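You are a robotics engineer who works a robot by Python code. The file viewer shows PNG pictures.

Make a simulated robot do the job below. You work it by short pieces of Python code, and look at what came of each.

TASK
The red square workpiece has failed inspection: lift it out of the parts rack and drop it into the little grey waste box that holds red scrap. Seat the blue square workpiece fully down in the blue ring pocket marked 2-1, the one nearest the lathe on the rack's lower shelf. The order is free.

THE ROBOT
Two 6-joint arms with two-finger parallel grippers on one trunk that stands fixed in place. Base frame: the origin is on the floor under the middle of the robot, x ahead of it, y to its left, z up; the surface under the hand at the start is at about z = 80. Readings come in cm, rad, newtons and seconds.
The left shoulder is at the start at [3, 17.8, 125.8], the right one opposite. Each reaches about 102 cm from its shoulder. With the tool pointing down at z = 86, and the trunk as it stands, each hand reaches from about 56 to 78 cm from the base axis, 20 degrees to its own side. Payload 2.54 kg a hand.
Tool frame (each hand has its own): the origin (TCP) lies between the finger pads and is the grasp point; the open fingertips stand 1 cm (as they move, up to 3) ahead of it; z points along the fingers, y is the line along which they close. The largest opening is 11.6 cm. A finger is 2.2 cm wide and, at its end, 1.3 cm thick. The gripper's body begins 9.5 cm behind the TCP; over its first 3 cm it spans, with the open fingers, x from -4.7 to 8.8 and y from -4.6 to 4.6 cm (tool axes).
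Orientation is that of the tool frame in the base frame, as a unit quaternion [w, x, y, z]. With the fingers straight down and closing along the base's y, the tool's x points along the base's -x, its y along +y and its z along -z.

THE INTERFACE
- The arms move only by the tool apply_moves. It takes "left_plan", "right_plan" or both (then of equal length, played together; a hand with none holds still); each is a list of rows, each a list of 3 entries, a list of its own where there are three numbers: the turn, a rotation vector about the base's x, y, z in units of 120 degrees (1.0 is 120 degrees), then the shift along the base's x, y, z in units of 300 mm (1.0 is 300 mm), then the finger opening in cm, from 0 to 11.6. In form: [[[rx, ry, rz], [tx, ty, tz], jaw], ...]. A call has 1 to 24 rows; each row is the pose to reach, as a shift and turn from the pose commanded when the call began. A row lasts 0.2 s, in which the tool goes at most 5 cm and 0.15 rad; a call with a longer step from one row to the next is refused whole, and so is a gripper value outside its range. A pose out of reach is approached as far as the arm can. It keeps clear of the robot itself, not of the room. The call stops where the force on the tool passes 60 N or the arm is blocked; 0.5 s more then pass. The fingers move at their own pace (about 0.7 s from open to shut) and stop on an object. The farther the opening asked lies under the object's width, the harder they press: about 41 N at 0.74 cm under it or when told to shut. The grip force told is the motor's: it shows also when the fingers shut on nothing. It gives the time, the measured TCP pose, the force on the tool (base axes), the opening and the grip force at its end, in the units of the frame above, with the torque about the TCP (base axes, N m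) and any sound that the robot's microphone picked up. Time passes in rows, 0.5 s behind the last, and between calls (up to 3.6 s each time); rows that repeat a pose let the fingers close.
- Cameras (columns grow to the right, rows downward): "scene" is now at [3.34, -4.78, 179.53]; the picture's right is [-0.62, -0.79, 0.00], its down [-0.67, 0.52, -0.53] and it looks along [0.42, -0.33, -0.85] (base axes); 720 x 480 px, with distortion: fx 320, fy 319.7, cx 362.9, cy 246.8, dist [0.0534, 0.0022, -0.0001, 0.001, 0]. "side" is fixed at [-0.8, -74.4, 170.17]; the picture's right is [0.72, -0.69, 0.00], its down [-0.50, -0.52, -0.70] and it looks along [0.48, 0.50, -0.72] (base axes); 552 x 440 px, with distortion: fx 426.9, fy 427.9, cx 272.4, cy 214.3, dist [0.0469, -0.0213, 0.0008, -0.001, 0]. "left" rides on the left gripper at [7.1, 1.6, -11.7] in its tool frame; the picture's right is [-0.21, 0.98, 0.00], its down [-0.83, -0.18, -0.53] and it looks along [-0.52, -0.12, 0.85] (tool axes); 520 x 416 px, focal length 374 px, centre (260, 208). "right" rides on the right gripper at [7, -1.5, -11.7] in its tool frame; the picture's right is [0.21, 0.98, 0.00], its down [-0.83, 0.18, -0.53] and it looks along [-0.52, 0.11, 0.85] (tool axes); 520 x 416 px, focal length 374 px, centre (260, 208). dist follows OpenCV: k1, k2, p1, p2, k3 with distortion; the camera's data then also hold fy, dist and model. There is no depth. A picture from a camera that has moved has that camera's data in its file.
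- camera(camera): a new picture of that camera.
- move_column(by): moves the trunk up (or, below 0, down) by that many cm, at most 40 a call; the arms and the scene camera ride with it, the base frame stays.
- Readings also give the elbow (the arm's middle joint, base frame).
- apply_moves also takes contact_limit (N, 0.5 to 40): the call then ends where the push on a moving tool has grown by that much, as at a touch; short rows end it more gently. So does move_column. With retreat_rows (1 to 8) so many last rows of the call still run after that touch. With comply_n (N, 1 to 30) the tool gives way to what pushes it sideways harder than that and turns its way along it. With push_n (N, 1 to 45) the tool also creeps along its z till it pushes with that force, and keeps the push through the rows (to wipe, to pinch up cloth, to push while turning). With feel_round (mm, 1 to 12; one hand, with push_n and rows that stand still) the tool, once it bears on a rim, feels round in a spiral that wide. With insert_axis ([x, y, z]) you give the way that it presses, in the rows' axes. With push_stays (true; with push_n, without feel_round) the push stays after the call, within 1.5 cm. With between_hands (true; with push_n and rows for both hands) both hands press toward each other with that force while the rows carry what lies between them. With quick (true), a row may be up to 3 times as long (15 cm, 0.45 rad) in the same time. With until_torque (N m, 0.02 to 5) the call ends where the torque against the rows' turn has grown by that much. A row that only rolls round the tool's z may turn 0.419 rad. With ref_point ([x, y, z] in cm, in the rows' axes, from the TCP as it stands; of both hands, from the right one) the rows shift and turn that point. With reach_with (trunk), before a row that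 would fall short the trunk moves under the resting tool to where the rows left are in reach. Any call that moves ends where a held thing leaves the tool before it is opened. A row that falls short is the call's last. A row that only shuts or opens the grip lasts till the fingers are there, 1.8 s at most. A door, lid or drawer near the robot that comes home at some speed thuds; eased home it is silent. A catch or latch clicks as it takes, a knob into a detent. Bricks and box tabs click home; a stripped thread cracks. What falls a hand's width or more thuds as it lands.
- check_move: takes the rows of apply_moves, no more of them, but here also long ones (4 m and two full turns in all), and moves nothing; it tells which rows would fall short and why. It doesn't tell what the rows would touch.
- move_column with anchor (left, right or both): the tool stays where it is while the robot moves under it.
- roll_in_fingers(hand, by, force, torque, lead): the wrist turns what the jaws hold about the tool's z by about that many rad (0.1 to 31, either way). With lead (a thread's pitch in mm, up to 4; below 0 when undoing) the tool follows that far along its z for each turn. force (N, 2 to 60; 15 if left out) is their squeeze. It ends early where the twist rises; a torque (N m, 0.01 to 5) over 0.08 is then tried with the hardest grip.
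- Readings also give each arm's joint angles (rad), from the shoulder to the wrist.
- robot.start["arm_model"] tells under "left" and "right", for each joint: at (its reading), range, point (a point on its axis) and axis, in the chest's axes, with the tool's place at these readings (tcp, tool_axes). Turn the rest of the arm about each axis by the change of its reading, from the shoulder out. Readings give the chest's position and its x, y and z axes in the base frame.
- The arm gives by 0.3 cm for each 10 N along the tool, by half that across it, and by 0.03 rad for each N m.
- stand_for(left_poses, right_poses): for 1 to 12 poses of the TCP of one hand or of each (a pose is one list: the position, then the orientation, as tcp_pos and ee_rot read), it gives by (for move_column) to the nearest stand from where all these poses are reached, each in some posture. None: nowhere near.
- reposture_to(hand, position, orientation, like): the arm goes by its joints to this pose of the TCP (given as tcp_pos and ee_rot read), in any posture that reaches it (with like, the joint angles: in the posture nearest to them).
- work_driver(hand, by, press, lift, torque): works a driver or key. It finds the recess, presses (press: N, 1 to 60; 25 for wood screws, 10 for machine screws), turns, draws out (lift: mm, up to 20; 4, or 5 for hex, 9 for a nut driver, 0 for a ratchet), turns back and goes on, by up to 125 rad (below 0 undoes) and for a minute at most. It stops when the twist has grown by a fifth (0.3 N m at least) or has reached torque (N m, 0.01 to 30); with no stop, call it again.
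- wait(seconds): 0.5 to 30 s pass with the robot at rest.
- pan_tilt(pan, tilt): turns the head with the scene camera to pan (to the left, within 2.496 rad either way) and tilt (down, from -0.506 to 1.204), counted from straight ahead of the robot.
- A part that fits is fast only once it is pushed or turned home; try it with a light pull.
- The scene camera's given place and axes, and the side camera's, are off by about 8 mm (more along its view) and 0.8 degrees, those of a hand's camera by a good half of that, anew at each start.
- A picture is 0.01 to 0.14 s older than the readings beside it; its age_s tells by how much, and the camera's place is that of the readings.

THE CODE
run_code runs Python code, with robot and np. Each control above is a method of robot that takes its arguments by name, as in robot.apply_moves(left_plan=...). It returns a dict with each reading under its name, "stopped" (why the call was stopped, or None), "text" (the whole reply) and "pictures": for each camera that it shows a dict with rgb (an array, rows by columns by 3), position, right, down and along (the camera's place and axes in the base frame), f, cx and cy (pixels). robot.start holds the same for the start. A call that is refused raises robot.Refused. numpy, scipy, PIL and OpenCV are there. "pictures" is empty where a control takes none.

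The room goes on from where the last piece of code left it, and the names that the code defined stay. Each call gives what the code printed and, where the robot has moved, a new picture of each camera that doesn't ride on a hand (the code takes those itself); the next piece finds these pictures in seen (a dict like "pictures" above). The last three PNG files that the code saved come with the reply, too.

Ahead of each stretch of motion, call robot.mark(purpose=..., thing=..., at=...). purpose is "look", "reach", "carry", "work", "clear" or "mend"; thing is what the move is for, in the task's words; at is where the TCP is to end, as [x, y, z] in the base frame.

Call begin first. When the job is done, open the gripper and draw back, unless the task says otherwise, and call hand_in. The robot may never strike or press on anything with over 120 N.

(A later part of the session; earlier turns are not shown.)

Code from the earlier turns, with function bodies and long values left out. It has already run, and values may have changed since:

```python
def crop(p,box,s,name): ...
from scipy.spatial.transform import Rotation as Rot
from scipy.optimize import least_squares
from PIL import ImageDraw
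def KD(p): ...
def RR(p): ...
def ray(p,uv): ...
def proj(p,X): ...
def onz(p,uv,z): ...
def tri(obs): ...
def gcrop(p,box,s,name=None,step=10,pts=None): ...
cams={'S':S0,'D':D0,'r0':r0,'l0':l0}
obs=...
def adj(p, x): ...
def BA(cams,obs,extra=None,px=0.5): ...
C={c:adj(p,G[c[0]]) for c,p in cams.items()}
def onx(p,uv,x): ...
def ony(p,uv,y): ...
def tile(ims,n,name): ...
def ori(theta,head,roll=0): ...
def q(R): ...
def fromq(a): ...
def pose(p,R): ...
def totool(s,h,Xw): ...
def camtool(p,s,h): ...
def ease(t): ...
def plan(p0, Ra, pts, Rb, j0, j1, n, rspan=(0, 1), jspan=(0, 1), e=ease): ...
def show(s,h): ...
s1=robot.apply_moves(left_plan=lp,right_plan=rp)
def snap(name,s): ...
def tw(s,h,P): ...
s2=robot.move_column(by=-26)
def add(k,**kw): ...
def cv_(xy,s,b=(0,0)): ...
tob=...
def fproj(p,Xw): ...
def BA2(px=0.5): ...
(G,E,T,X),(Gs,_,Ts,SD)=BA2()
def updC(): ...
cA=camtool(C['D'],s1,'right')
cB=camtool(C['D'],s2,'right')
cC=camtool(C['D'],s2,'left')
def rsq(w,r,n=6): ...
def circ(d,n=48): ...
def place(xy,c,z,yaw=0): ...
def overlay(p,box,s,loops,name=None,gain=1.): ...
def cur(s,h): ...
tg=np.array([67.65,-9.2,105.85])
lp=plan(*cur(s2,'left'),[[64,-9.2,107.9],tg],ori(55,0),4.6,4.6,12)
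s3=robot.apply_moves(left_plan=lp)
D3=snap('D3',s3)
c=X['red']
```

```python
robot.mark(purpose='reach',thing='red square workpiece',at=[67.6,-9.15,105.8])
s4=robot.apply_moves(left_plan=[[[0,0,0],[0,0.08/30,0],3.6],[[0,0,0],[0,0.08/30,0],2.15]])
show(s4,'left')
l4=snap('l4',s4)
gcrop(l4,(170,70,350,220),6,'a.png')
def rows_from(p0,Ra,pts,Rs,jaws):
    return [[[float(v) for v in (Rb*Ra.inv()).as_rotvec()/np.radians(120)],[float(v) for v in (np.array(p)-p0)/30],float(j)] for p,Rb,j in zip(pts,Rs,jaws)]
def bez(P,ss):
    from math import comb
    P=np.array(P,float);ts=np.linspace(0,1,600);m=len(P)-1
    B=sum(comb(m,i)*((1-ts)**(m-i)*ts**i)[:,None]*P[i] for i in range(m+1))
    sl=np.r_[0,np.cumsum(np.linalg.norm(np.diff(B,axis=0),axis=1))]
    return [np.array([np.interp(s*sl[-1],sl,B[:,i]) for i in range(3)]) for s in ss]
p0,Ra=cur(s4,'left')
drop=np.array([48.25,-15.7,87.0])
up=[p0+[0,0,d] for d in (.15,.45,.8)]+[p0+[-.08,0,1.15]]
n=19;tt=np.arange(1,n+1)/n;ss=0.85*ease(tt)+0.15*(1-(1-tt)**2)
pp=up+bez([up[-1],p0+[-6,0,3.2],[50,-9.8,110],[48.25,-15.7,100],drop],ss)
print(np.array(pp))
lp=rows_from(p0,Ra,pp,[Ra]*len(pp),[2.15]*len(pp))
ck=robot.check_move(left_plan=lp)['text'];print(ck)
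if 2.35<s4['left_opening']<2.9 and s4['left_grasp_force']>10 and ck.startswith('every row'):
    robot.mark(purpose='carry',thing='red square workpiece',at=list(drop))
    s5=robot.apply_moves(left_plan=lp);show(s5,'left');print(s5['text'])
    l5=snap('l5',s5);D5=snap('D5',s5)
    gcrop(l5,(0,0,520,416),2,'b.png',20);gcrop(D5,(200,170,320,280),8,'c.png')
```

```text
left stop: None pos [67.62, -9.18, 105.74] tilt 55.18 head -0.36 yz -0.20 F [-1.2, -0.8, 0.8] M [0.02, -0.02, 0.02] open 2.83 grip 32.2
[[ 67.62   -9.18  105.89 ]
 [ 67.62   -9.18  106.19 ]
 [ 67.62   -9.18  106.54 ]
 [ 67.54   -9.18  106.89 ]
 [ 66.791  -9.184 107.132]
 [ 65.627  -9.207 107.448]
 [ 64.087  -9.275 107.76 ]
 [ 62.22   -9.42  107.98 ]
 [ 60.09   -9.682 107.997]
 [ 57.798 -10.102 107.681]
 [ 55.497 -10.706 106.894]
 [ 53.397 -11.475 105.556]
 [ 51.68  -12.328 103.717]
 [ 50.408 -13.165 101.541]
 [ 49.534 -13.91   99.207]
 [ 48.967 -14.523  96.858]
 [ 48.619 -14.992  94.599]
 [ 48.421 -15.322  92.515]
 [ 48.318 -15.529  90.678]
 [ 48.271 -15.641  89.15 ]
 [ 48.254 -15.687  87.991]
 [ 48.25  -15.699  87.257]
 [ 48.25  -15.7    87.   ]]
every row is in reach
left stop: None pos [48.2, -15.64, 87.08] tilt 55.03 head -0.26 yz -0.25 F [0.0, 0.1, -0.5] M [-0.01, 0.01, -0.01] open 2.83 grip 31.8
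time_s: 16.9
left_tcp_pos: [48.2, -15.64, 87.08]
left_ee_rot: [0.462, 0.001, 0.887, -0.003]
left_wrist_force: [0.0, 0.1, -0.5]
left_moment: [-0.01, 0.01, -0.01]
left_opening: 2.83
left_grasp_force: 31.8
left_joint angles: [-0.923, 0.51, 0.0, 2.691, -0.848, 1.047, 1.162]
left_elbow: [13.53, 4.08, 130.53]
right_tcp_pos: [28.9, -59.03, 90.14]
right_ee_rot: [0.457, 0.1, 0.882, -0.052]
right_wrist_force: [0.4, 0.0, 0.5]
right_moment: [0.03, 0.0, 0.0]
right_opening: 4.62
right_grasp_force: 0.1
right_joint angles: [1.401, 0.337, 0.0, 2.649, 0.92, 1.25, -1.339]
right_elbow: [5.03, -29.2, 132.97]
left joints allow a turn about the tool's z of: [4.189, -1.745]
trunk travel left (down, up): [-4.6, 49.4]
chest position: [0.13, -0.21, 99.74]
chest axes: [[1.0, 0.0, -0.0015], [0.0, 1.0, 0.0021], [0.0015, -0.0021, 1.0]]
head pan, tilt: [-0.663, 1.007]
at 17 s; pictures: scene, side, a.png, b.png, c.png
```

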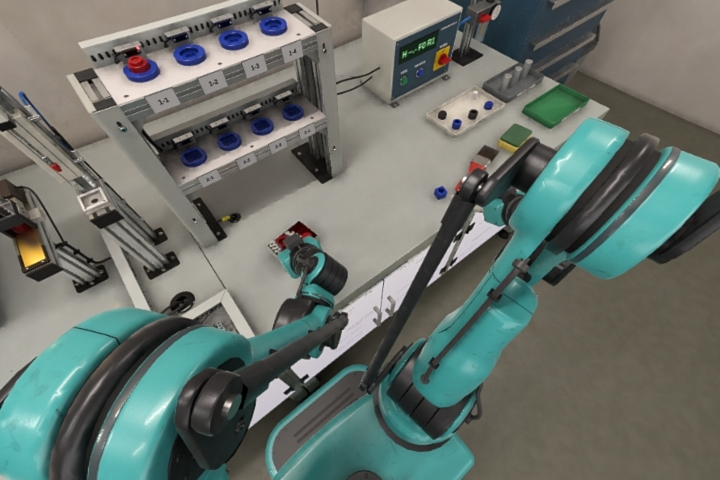

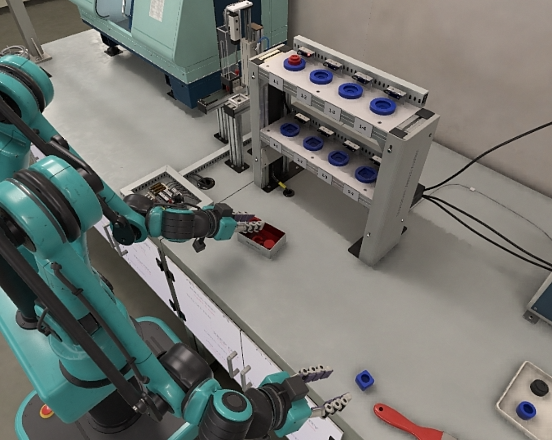

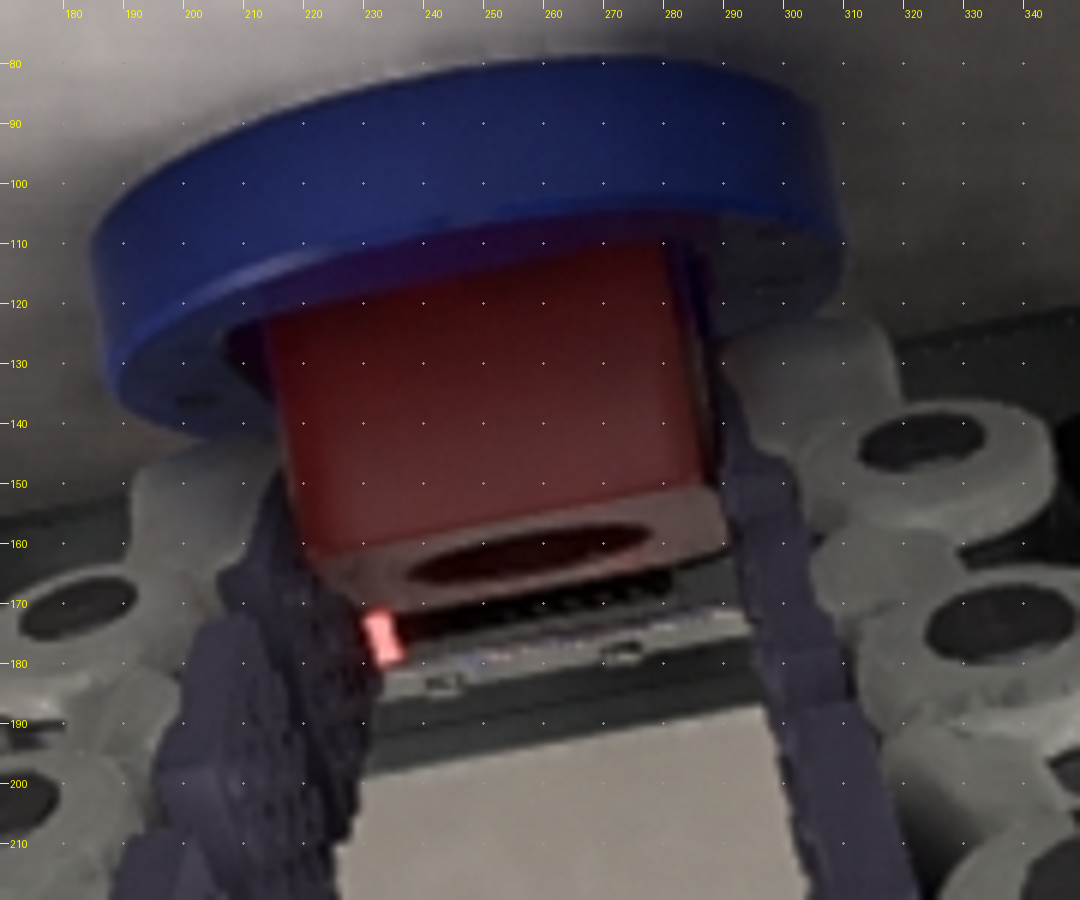

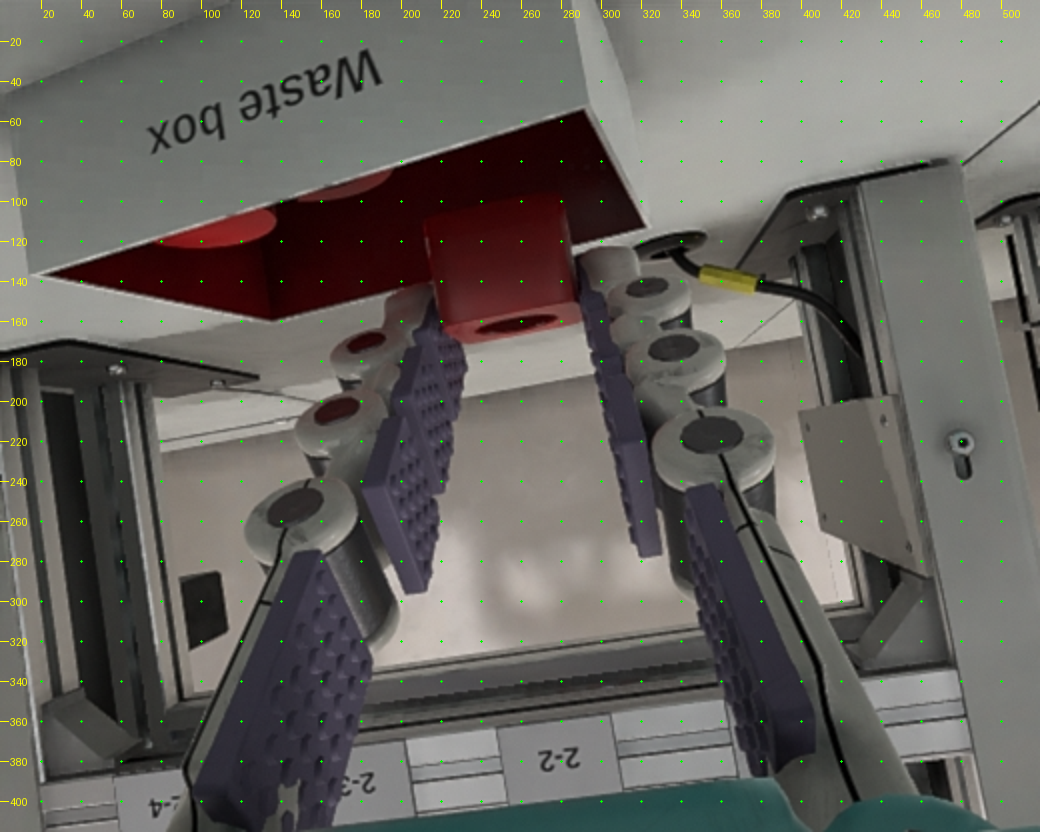

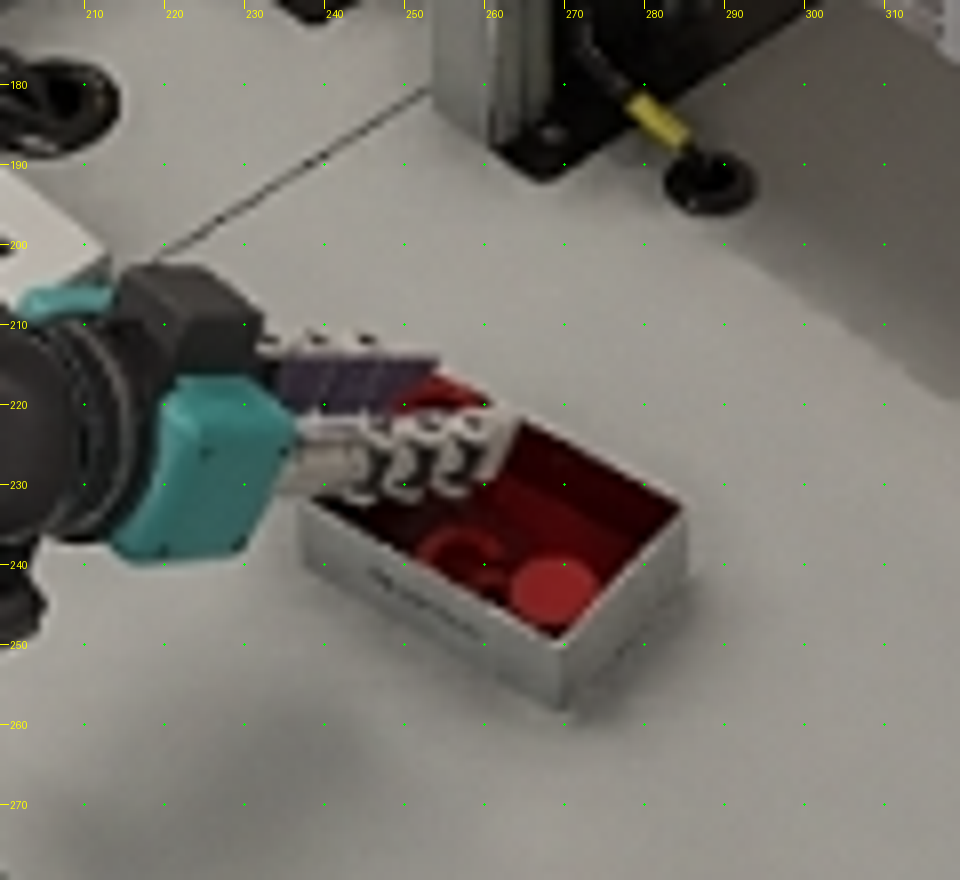

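```python
p0,Ra=cur(s5,'left');park=np.array([47,6,106.])
lp=[[[0,0,0],[0,0,0],4.6]]+plan(p0,Ra,[p0+[-1,0,12],park],ori(55,-30),4.6,4.6,15,rspan=(.15,1))
ck=robot.check_move(left_plan=lp)['text'];print(ck)
assert ck.startswith('every row')
robot.mark(purpose='clear',thing='red square workpiece',at=list(park))
s6=robot.apply_moves(left_plan=lp);show(s6,'left');print([l for l in s6['text'].split('\n') if 'sound' in l or 'heard' in l])
D6=snap('D6',s6);l6=snap('l6',s6)
h=np.radians(-13);tg=X['blue']+np.array([-1.45*np.cos(h),-1.45*np.sin(h),1.25])
p0,Ra=cur(s6,'right')
rp=plan(p0,Ra,[tg],ori(55,-13),4.6,4.6,11)
ck=robot.check_move(right_plan=rp)['text'];print(ck,tg)
assert ck.startswith('every row')
robot.mark(purpose='reach',thing='blue square workpiece',at=[float(v) for v in tg])
s7=robot.apply_moves(right_plan=rp);show(s7,'right')
r7=snap('r7',s7);D7=snap('D7',s7);S7=snap('S7',s7)
c=X['blue']
overlay(C['r7'],(180,90,350,230),6,[place(rsq(2.8,.3),c,c[2],-13),place(circ(1.65),c,c[2]),place(rsq(2.8,.3),c,c[2]-2.1,-13)],'a.png',1.3)
tile([gcrop(D7,(225,205,295,270),8),gcrop(S7,(258,210,328,275),8),gcrop(D7,(325,350,395,415),8),gcrop(S7,(410,160,480,225),8)],2,'b.png')
gcrop(l6,(0,0,520,416),2,'c.png',20)
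```

```text
every row is in reach
left stop: None pos [47.04, 5.84, 106.08] tilt 54.75 head -29.81 yz -0.10 F [-0.7, -0.9, -0.3] M [-0.02, -0.03, 0.0] open 4.66 grip 0.0
[]
every row is in reach [ 37.158 -61.203  83.54 ]
right stop: None pos [37.07, -61.35, 83.54] tilt 54.79 head -12.85 yz -0.07 F [0.2, -0.6, -0.6] M [0.01, -0.01, -0.02] open 4.62 grip 0.1
at 24 s; pictures: scene, side, a.png, b.png, c.png
```

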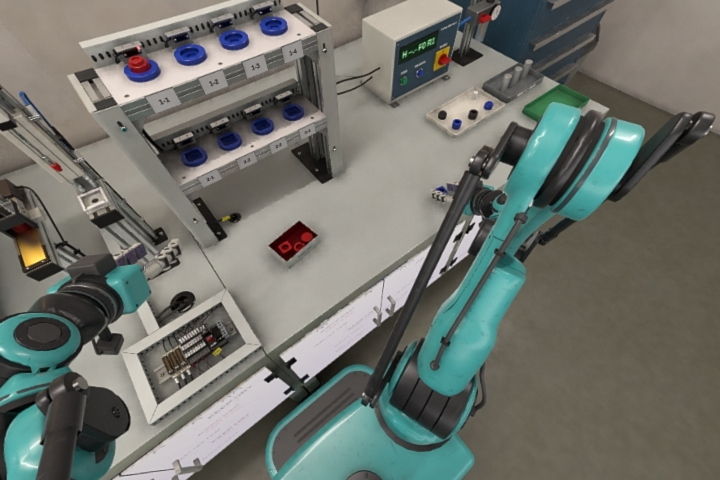

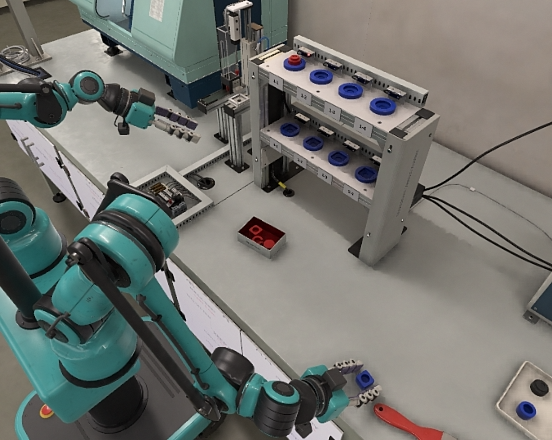

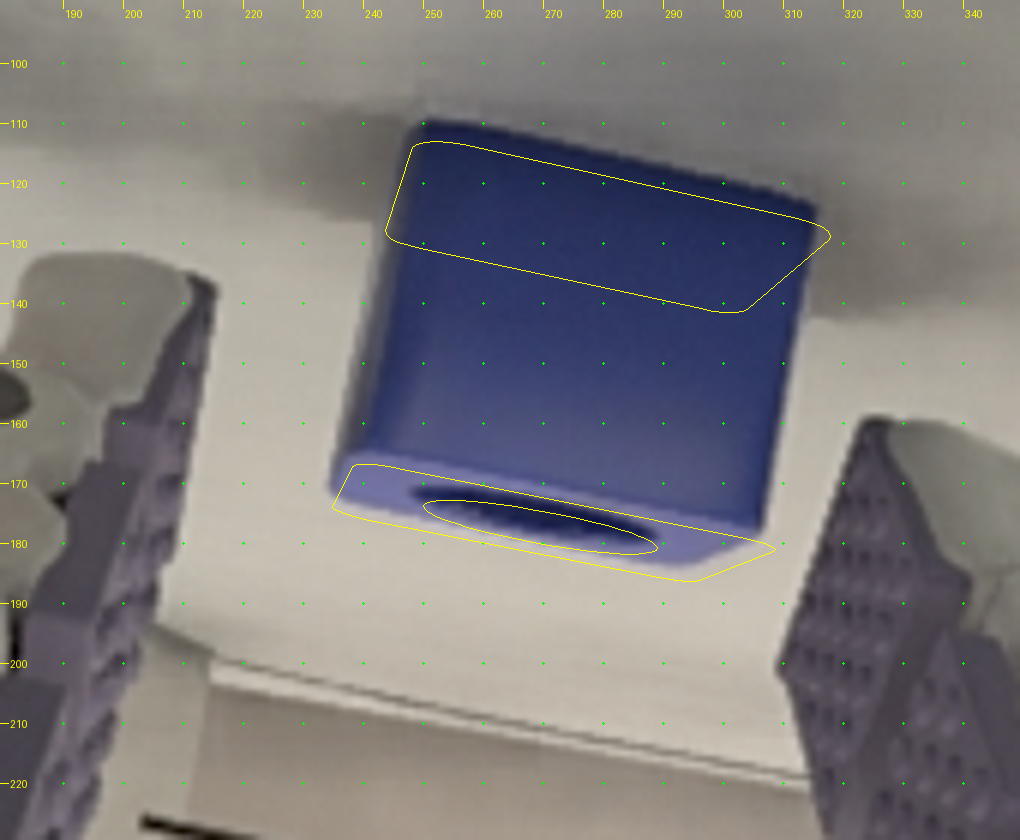

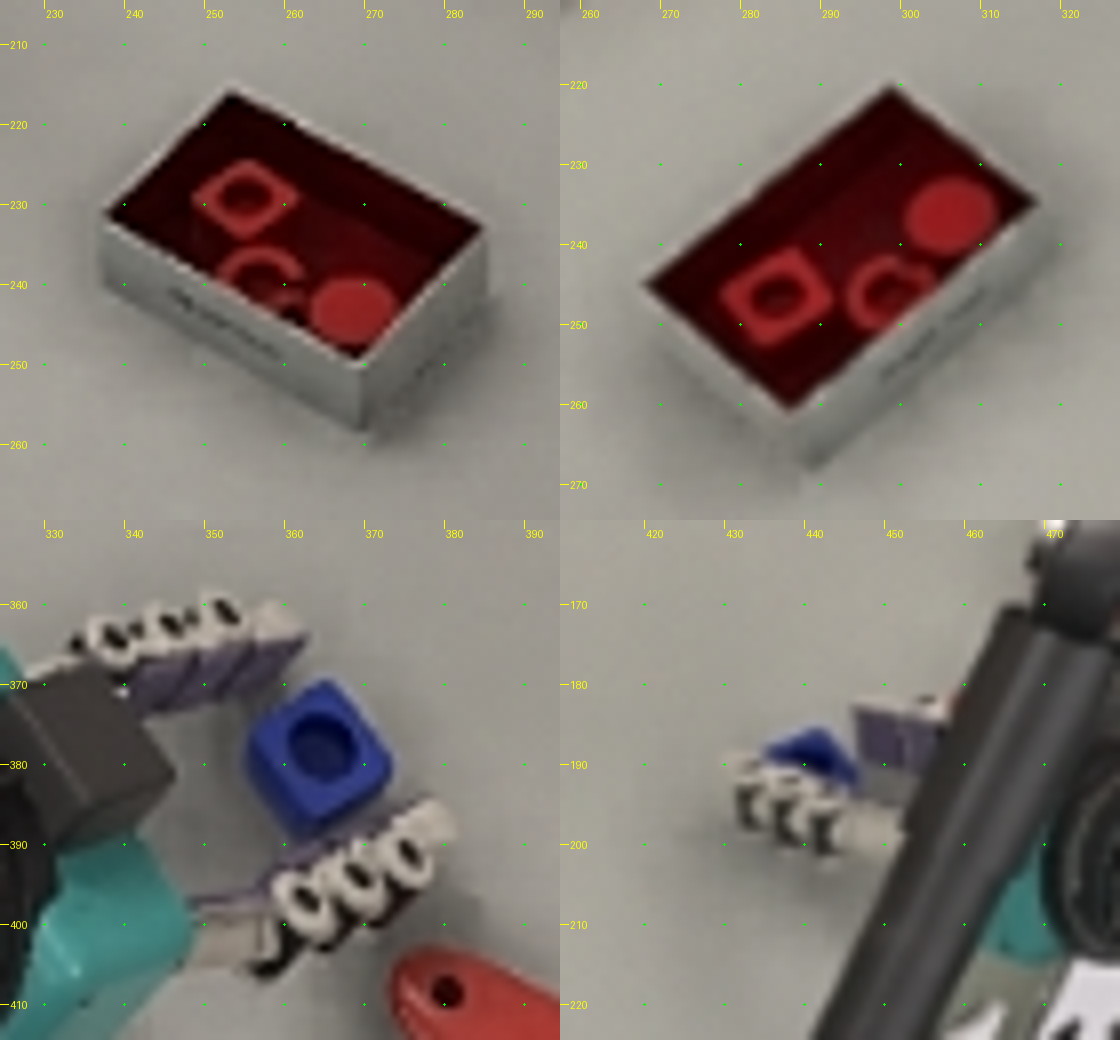

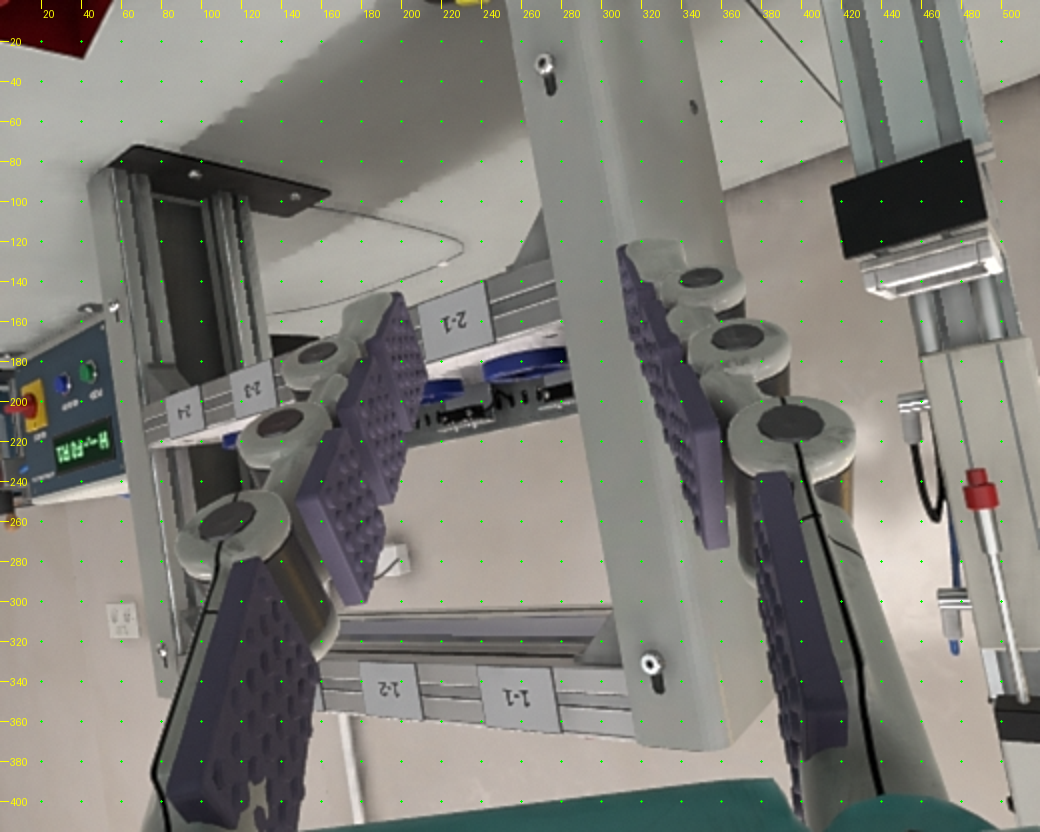

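```python
d=np.array([0.1,0.1,-0.05])
p0,Ra=cur(s7,'right')
robot.mark(purpose='reach',thing='blue square workpiece',at=[float(v) for v in p0+d])
s8=robot.apply_moves(right_plan=[[[0,0,0],list(d/30),3.6],[[0,0,0],list(d/30),2.1]]);show(s8,'right')
r8=snap('r8',s8);D8=snap('D8',s8)
p0,Ra=cur(s8,'right');tg=np.array([58,-9.15,109.5])
rp=plan(p0,Ra,[p0+[0,0,14],[47,-35,108],[49,-11,111],tg],ori(54.9,0),2.1,2.1,24,rspan=(.1,.85))
ck=robot.check_move(right_plan=rp)['text'];print(ck)
ims=[gcrop(r8,(190,90,340,220),5)]
if 2.5<s8['right_opening']<2.95 and s8['right_grasp_force']>10 and ck.startswith('every row'):
    robot.mark(purpose='carry',thing='blue square workpiece',at=list(tg))
    s9=robot.apply_moves(right_plan=rp);show(s9,'right');print(s9['text'])
    r9=snap('r9',s9);D9=snap('D9',s9);l9=snap('l9',s9)
    ims.append(gcrop(r9,(190,90,340,220),5))
    gcrop(r9,(0,0,520,416),2.4,'b.png',20);gcrop(l9,(0,0,520,416),2,'c.png',20)
tile(ims,2,'a.png')
```

```text
right stop: None pos [37.22, -61.12, 83.44] tilt 55.39 head -13.04 yz 0.10 F [0.0, -1.1, -0.5] M [0.0, -0.02, 0.0] open 2.89 grip 27.1
every row is in reach
right stop: None pos [57.96, -9.24, 109.4] tilt 54.62 head -0.15 yz -0.05 F [0.4, -0.5, 0.1] M [0.0, 0.03, 0.02] open 2.89 grip 32.3
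time_s: 30.6
left_tcp_pos: [47.01, 6.04, 106.02]
left_ee_rot: [0.443, 0.227, 0.859, -0.119]
left_wrist_force: [0.1, 0.1, 0.9]
left_moment: [0.03, 0.03, 0.0]
left_opening: 4.66
left_grasp_force: 0.0
left_joint angles: [-0.07, -0.4, 0.0, 1.951, 0.555, 0.744, -0.696]
left_elbow: [-10.51, 18.73, 132.45]
right_tcp_pos: [57.96, -9.24, 109.4]
right_ee_rot: [0.459, 0.001, 0.889, -0.001]
right_wrist_force: [0.4, -0.5, 0.1]
right_moment: [0.0, 0.03, 0.02]
right_opening: 2.89
right_grasp_force: 32.3
right_joint angles: [-0.241, -0.136, 0.0, 1.916, -0.332, 0.658, 0.407]
right_elbow: [-1.75, -18.8, 134.73]
right joints allow a turn about the tool's z of: [2.618, -3.316]
trunk travel left (down, up): [-4.6, 49.4]
chest position: [0.13, 0.01, 99.78]
chest axes: [[1.0, 0.0, -0.0015], [0.0, 1.0, -0.0001], [0.0015, 0.0001, 1.0]]
head pan, tilt: [-0.663, 1.007]
at 31 s; pictures: scene, side, b.png, c.png, a.png
```

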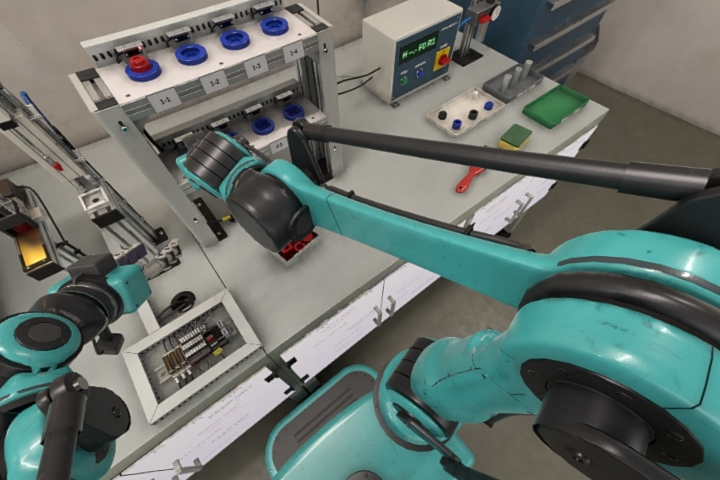

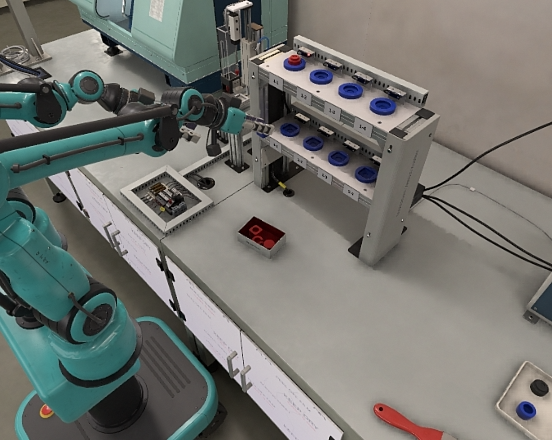

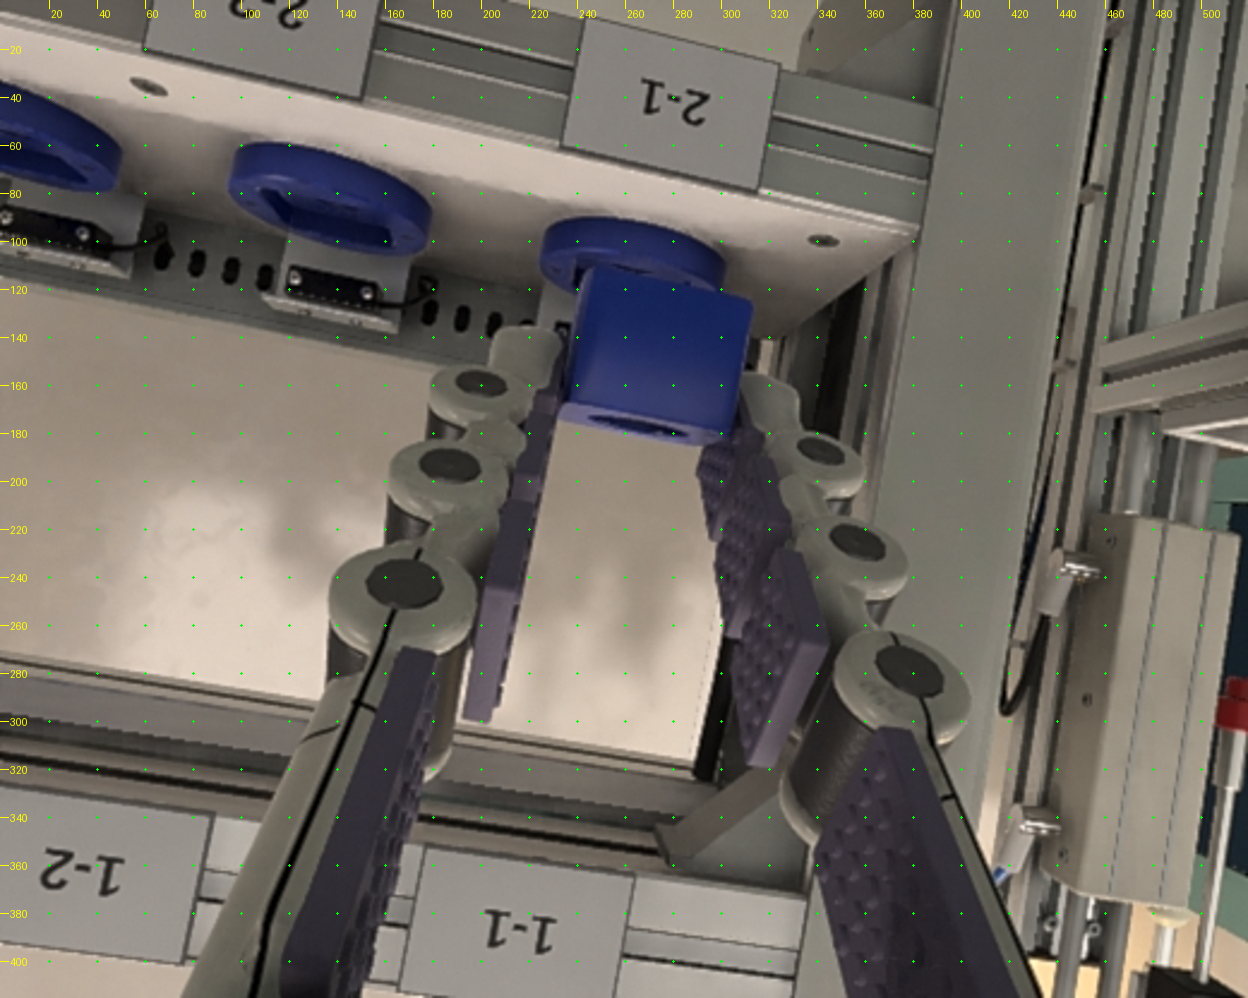

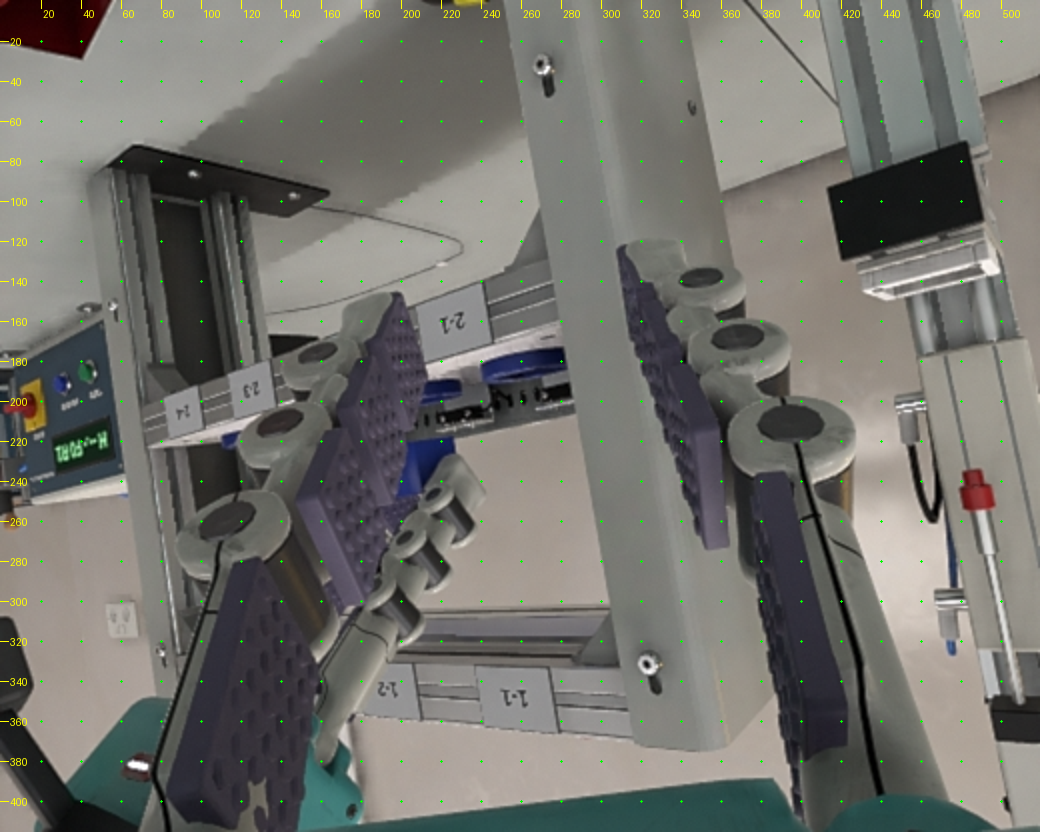

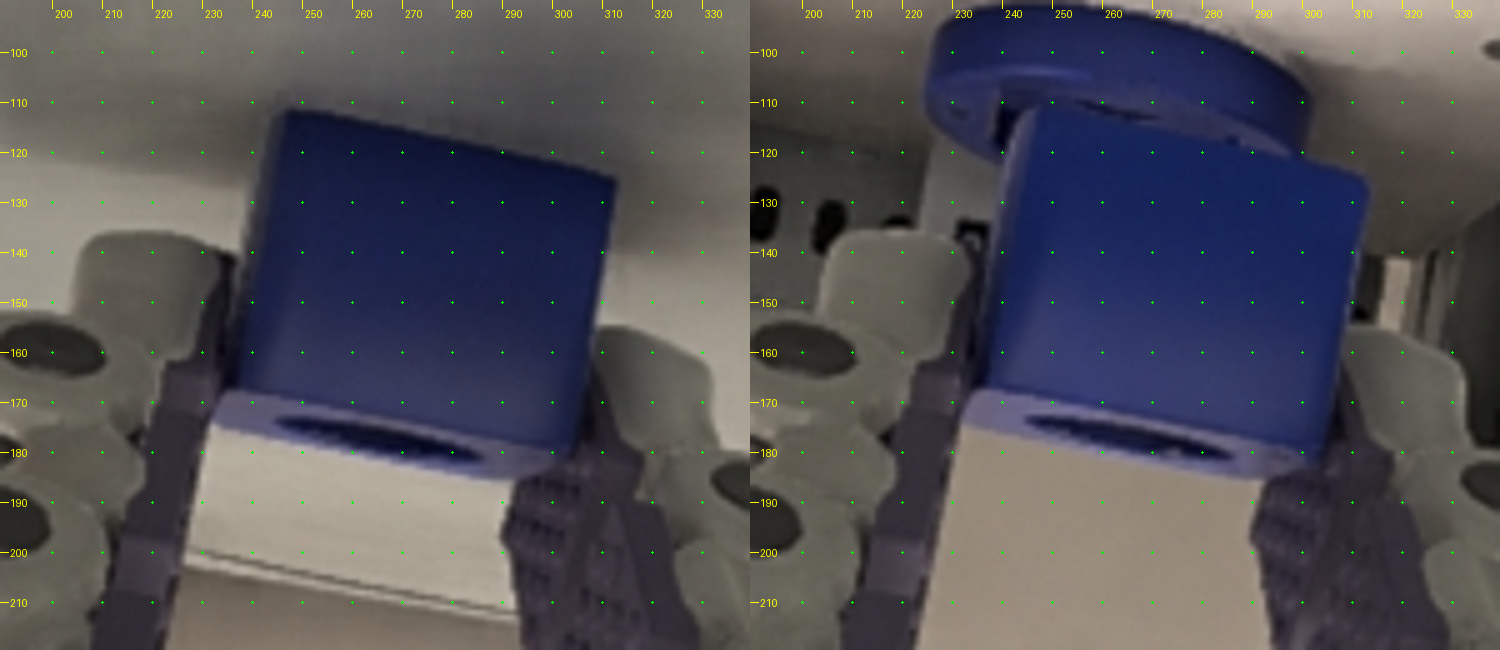

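```python
add('lL',r9=(342.4,99.9));add('lM',r9=(61.6,35.8));add('a1',r9=(263.7,364.5));add('a2',r9=(176.6,352))
add('b1',r9=(314.9,78.7),l2=(280.2,46.9));add('b2',r9=(233.3,60.3),l2=(207.1,63.7));add('b4',r9=(243.3,7.4),l2=(199.5,16.2))
add('blue',r7=cv_((534,516),6,(180,90)))
add('bLl',l9=cv_((543,65),2));add('bLt',l9=cv_((648,663),2));add('fR',l9=cv_((194,174),2));add('bRl',l9=cv_((113,307),2));add('bRt',l9=cv_((161,651),2));add('bb',l9=cv_((63,385),2))
add('a1',l9=cv_((550,668),2));add('a2',l9=cv_((478,665),2));add('a3',l9=cv_((559,733),2));add('a4',l9=cv_((486,726),2))
(G,E,T,X),(Gs,_,Ts,SD)=BA2();updC()
for g in E: print(g,np.degrees(E[g][:3]),E[g][3:])
for k in ['red','blue','lL','lM','lR','a1','a2']: print(k,X[k],SD[k])
from scipy.ndimage import map_coordinates,gaussian_filter
from scipy.spatial import ConvexHull
def hull2(p,P3):
    uv=fproj(p,P3);return uv[ConvexHull(uv).vertices]
def sdist(H,Q):
    e=np.roll(H,-1,0)-H;n=np.c_[e[:,1],-e[:,0]];n/=np.linalg.norm(n,axis=1)[:,None]
    return (np.einsum('qhk,hk->qh',Q[:,None]-H[None],n)).max(1)
def edges(p,H,mask,rng=3.5,step=1.5,thr=2.5):
    img=gaussian_filter(p['rgb'].astype(float),(.5,.5,0))@np.array([.3,.59,.11])
    Hc=np.r_[H,H[:1]];sl=np.r_[0,np.cumsum(np.linalg.norm(np.diff(Hc,axis=0),axis=1))];out=[]
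    at=lambda s:np.array([np.interp(s%sl[-1],sl,Hc[:,i]) for i in range(2)])
    for s in np.arange(0,sl[-1],step):
        c=at(s)
        if not mask(*c): continue
        t=at(s+.7)-at(s-.7);t/=np.linalg.norm(t);n=np.array([t[1],-t[0]]);d=np.arange(-rng,rng+.01,.1)
        pr=np.mean([map_coordinates(img,(c+o*t+d[:,None]*n)[:,::-1].T,order=3) for o in(-1,0,1)],0)
        g=np.abs(np.gradient(pr,.1));k=g.argmax()
        if g[k]>thr and 2<k<len(d)-3: out.append(c+d[k]*n)
    return np.array(out)
def piece(c,yaw,w=2.8,h=2.15,r=.3): return np.r_[place(rsq(w,r),c,c[2],yaw),place(rsq(w,r),c,c[2]-h,yaw)]
def ring(c,D=5.2,h=.9): return np.r_[place(circ(D,96),c,c[2]),place(circ(D,96),c,c[2]+h)]
def fit(p,model,x0,mask,prior,its=2):
    x=np.array(x0,float);x00=x.copy()
    for it in range(its):
        Q=edges(p,hull2(p,model(x)),mask,rng=[5,2.5,2][it])
        s=least_squares(lambda v:np.r_[sdist(hull2(p,model(v)),Q)/.3,(v-x00)/prior],x,loss='soft_l1');x=s.x
    return x,Q,np.median(np.abs(s.fun[:len(Q)]))*.3,np.sqrt(np.diag(np.linalg.inv(s.jac.T@s.jac)))
ims=[]
for nm,mask,box in [('r2',lambda u,v:True,(215,20,315,120)),('r7',lambda u,v:True,(225,95,325,195))]:
    x,Q,e,sd=fit(C[nm],lambda v:piece(v[:3],v[3],v[4],v[5]),list(X['blue'])+[-13,2.8,2.15],mask,np.array([.02,.3,.3,3,.2,.2]))
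    print(nm,x,e,sd)
    im=overlay(C[nm],box,6,[place(rsq(x[4],.3),x,x[2],x[3]),place(rsq(x[4],.3),x,x[2]-x[5],x[3])],None,1.3);d=ImageDraw.Draw(im)
    for u in (Q-box[:2]+.5)*6: d.ellipse([u[0]-1,u[1]-1,u[0]+1,u[1]+1],fill='red')
    ims.append(im)
tile(ims,2,'a.png')
for nm,s in [('r7',s7),('r8',s8)]:
    print(nm,totool(s,'right',X['blue']),Rot.from_euler('z',13,degrees=True).apply(X['blue']-s['right_tcp_pos']))
c=X['red']
overlay(C['r9'],(210,75,320,140),10,[place(circ(5.2),c,X['lL'][2]),place(circ(5.2),c,X['lL'][2]+.9),place(rsq(3.1,.3),c,X['lL'][2]+.9)],'b.png',1.4)
hub=[[-T[k,0],sy*(1.445+T[k,1]),T[k,2]+.15] for k in range(4) for sy in(1,-1)]
tile([gcrop(D8,(325,355,385,410),10,None,10,np.r_[fproj(C['D'],tw(s8,'right',hub)),fproj(C['D'],X['blue'])]),gcrop(D9,(245,105,305,160),10)],2,'c.png')
```

```text
cost 69.38057032239698 231 [('bLt', 'l9', array([1.439, 0.245])), ('bRl', 'S', array([-0.099,  1.015])), ('bRl', 'D', array([0.445, 1.106])), ('a2', 'l9', array([-1.235,  0.14 ]))]
S [ 0.016 -0.014 -0.016] [ 0.004 -0.001  0.001]
S2 [0.005 0.011 0.009] [-0.003  0.003 -0.   ]
l0 [ 0.012 -0.016  0.006] [-0.016  0.022 -0.017]
l1 [-0.075  0.063  0.02 ] [-0.028 -0.025 -0.01 ]
l2 [-0.012 -0.006  0.016] [-0.005 -0.009  0.013]
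l9 [ 0.081 -0.024 -0.041] [0.016 0.014 0.005]
r0 [ 0.05  -0.042 -0.   ] [0.03  0.012 0.028]
r1 [ 0.07   0.016 -0.049] [ 0.009  0.03  -0.015]
r2 [0.004 0.04  0.001] [-0.035 -0.008  0.011]
r7 [ 0.021 -0.016 -0.002] [0.015 0.019 0.001]
r9 [-0.059 -0.035  0.024] [ 0.049 -0.017 -0.027]
red [ 69.115  -9.213 104.495] [0.125 0.054 0.08 ]
blue [ 38.607 -61.56   82.234] [0.132 0.047 0.076]
lL [ 65.154  -5.02  102.029] [0.092 0.048 0.071]
lM [ 65.188 -20.99  102.019] [0.085 0.054 0.07 ]
lR [ 65.14  -37.587 102.079] [0.123 0.064 0.111]
a1 [ 63.647  -7.147 117.241] [0.061 0.039 0.068]
a2 [ 63.691 -11.654 117.244] [0.063 0.038 0.067]
r2 [ 38.606 -61.558  82.266 -14.041   2.722   2.181] 0.10839977826757057 [0.02  0.005 0.009 0.323 0.01  0.008]
r7 [ 38.606 -61.579  82.219 -13.801   2.746   2.187] 0.18766369748561432 [0.02  0.003 0.004 0.29  0.008 0.005]
r7 [0.176 0.139 2.015] [ 1.544  0.141 -1.306]
r8 [ 0.169 -0.118  1.878] [ 1.45  -0.116 -1.206]
at 31 s; pictures: a.png, b.png, c.png
```

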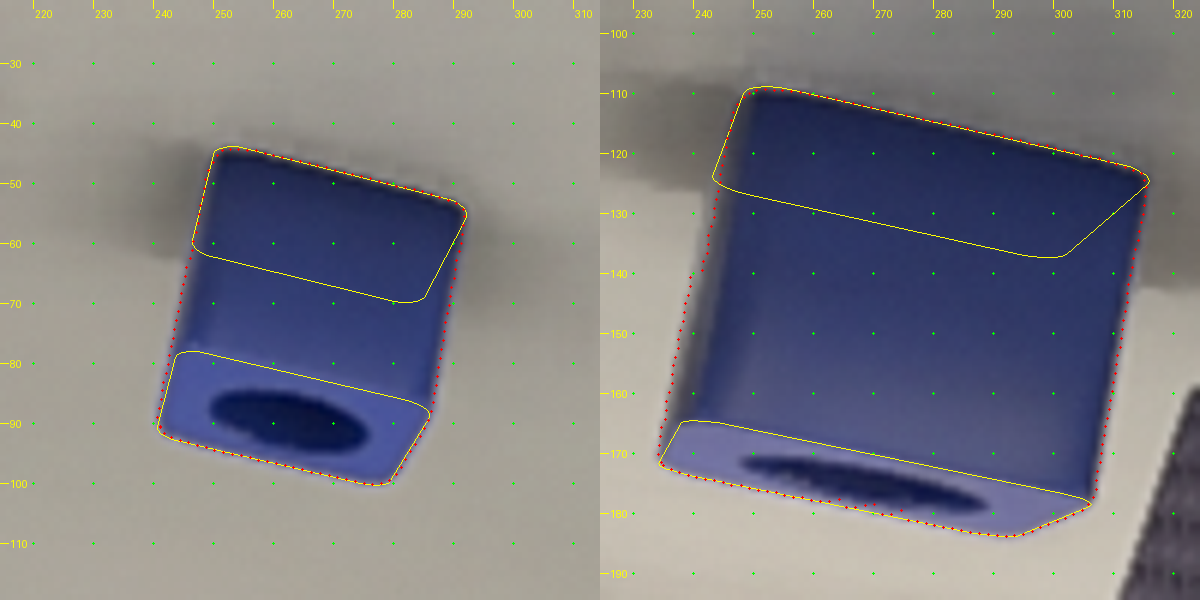

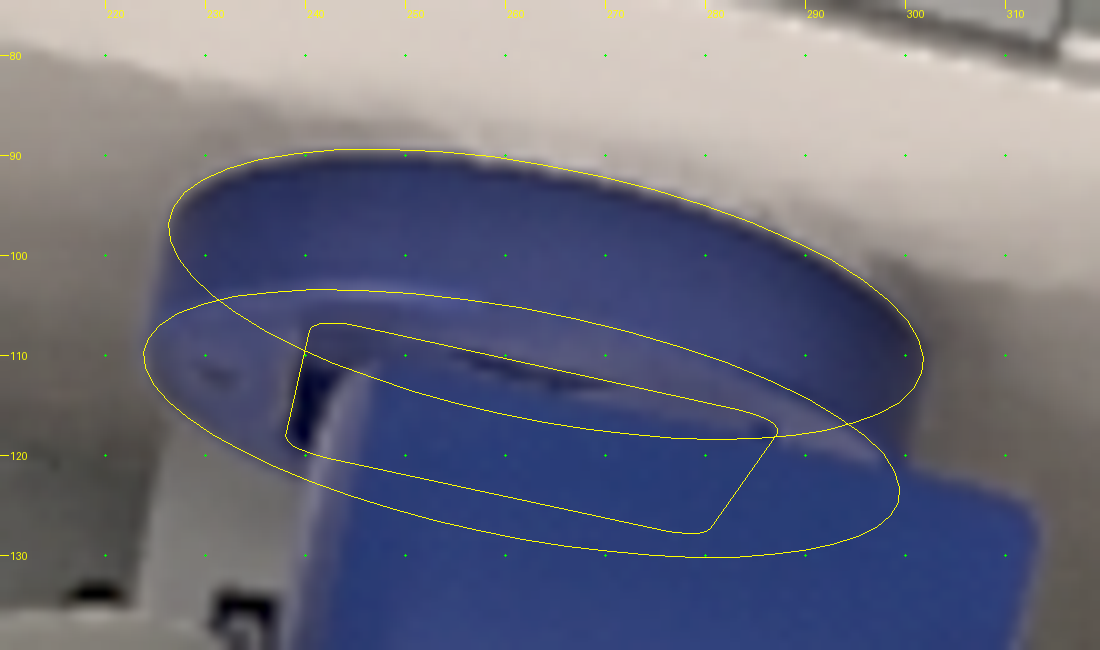

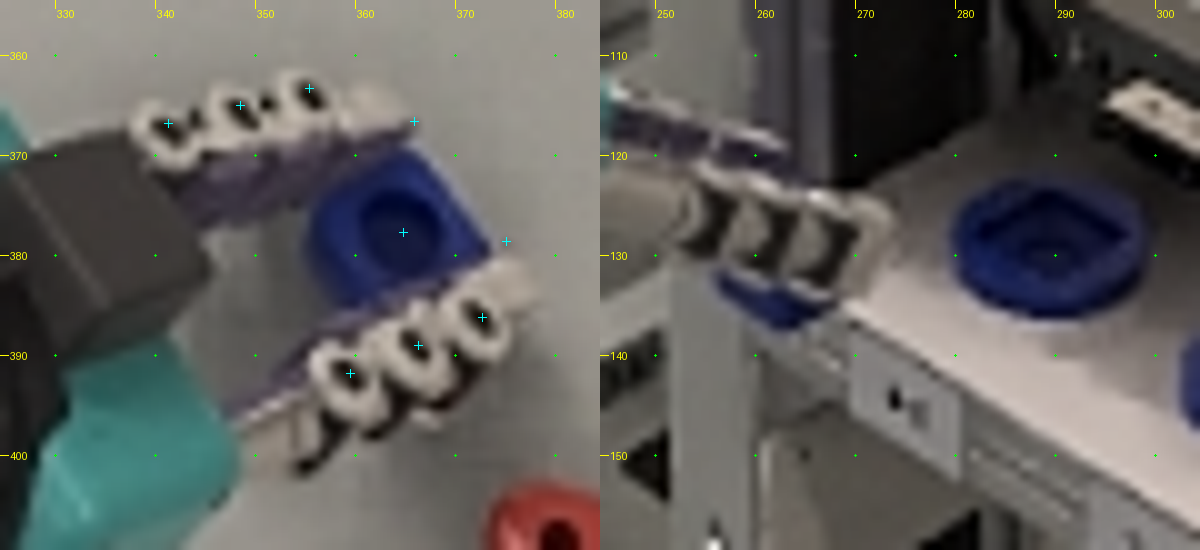

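```python
zs=X['lL'][2];ims=[]
def draw(p,box,s,loops,Q,g=1.4):
    im=overlay(p,box,s,loops,None,g);d=ImageDraw.Draw(im)
    for u in (Q-box[:2]+.5)*s: d.ellipse([u[0]-1,u[1]-1,u[0]+1,u[1]+1],fill='red')
    return im
for nm,mask,box,s,c0,pr in [('l2',lambda u,v:not(236<u<283 and v>95),(215,60,305,130),6.5,[69.12,-9.21,zs],[.3,.3,.01,.2,.2]),
   ('r9',lambda u,v:not(u>236 and v>103+(u-236)*.25),(215,75,305,145),6.5,[69.12,-9.21,zs],[.3,.3,.01,.2,.2]),
   ('l0',lambda u,v:v<155-(u-240)*.2,(212,115,272,165),9,[69.12,-9.21,zs],[.3,.3,.01,.2,.01]),
   ('l3',lambda u,v:not(210<u<292 and v>110),(180,65,320,175),4.2,[69.12,-9.1,zs+.2],[.02,.3,.3,.2,.2])]:
    x,Q,e,sd=fit(C[nm],lambda v:ring(v[:3],v[3],v[4]),c0+[5.2,.9],mask,np.array(pr))
    print(nm,x,e,sd,len(Q))
    ims.append(draw(C[nm],box,s,[place(circ(x[3]),x,x[2]),place(circ(x[3]),x,x[2]+x[4]),place(rsq(3.1,.3),x,x[2]+x[4])],Q))
tile(ims,2,'a.png')
c0=tw(s5,'left',[0.1,0,1.85])
x,Q,e,sd=fit(C['l3'],lambda v:piece(v[:3],v[3],v[4],2.19),[69.12,-9.1,104.65,0,2.75],lambda u,v:v>128-(u-215)*.17,np.array([.02,.3,.3,.5,.2]))
print('red l3',x,e,sd)
draw(C['l3'],(190,90,310,190),8,[place(rsq(x[4],.3),x,x[2],x[3]),place(rsq(x[4],.3),x,x[2]-2.19,x[3])],Q).save('b.png')
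x,Q,e,sd=fit(C['r8'],lambda v:piece(v[:3],v[3],2.746,2.187),list(X['blue'])+[-13],lambda u,v:(v<135+(u-240)*.2) or (v>172+(u-232)*.19 and 235<u<288),np.array([.3,.3,.3,3]))
print('blue r8',x,e,sd,totool(s8,'right',x[:3]),Rot.from_euler('z',13,degrees=True).apply(x[:3]-s8['right_tcp_pos']))
```

```text
l2 [ 69.18   -9.21  102.029   5.2     0.896] 0.0948573204147336 [0.029 0.005 0.01  0.013 0.012] 88
r9 [ 69.153  -9.193 102.029   5.207   0.902] 0.09636790513369566 [0.032 0.005 0.01  0.014 0.011] 83
l0 [ 69.182  -9.21  102.029   5.209   0.901] 0.07989108036292346 [0.016 0.007 0.01  0.021 0.01 ] 54
l3 [ 69.12   -9.088 102.194   5.165   0.924] 0.1101748482633571 [0.02  0.003 0.007 0.008 0.008] 152
red l3 [ 69.12   -9.081 104.672  -2.521   2.803] 0.38170023823719124 [0.02  0.005 0.004 0.327 0.008]
blue r8 [ 38.736 -61.519  82.23  -12.677] 0.14600861681221433 [0.018 0.004 0.005 0.231] [ 0.106 -0.049  1.977] [ 1.566 -0.048 -1.21 ]
at 31 s; pictures: a.png, b.png
```

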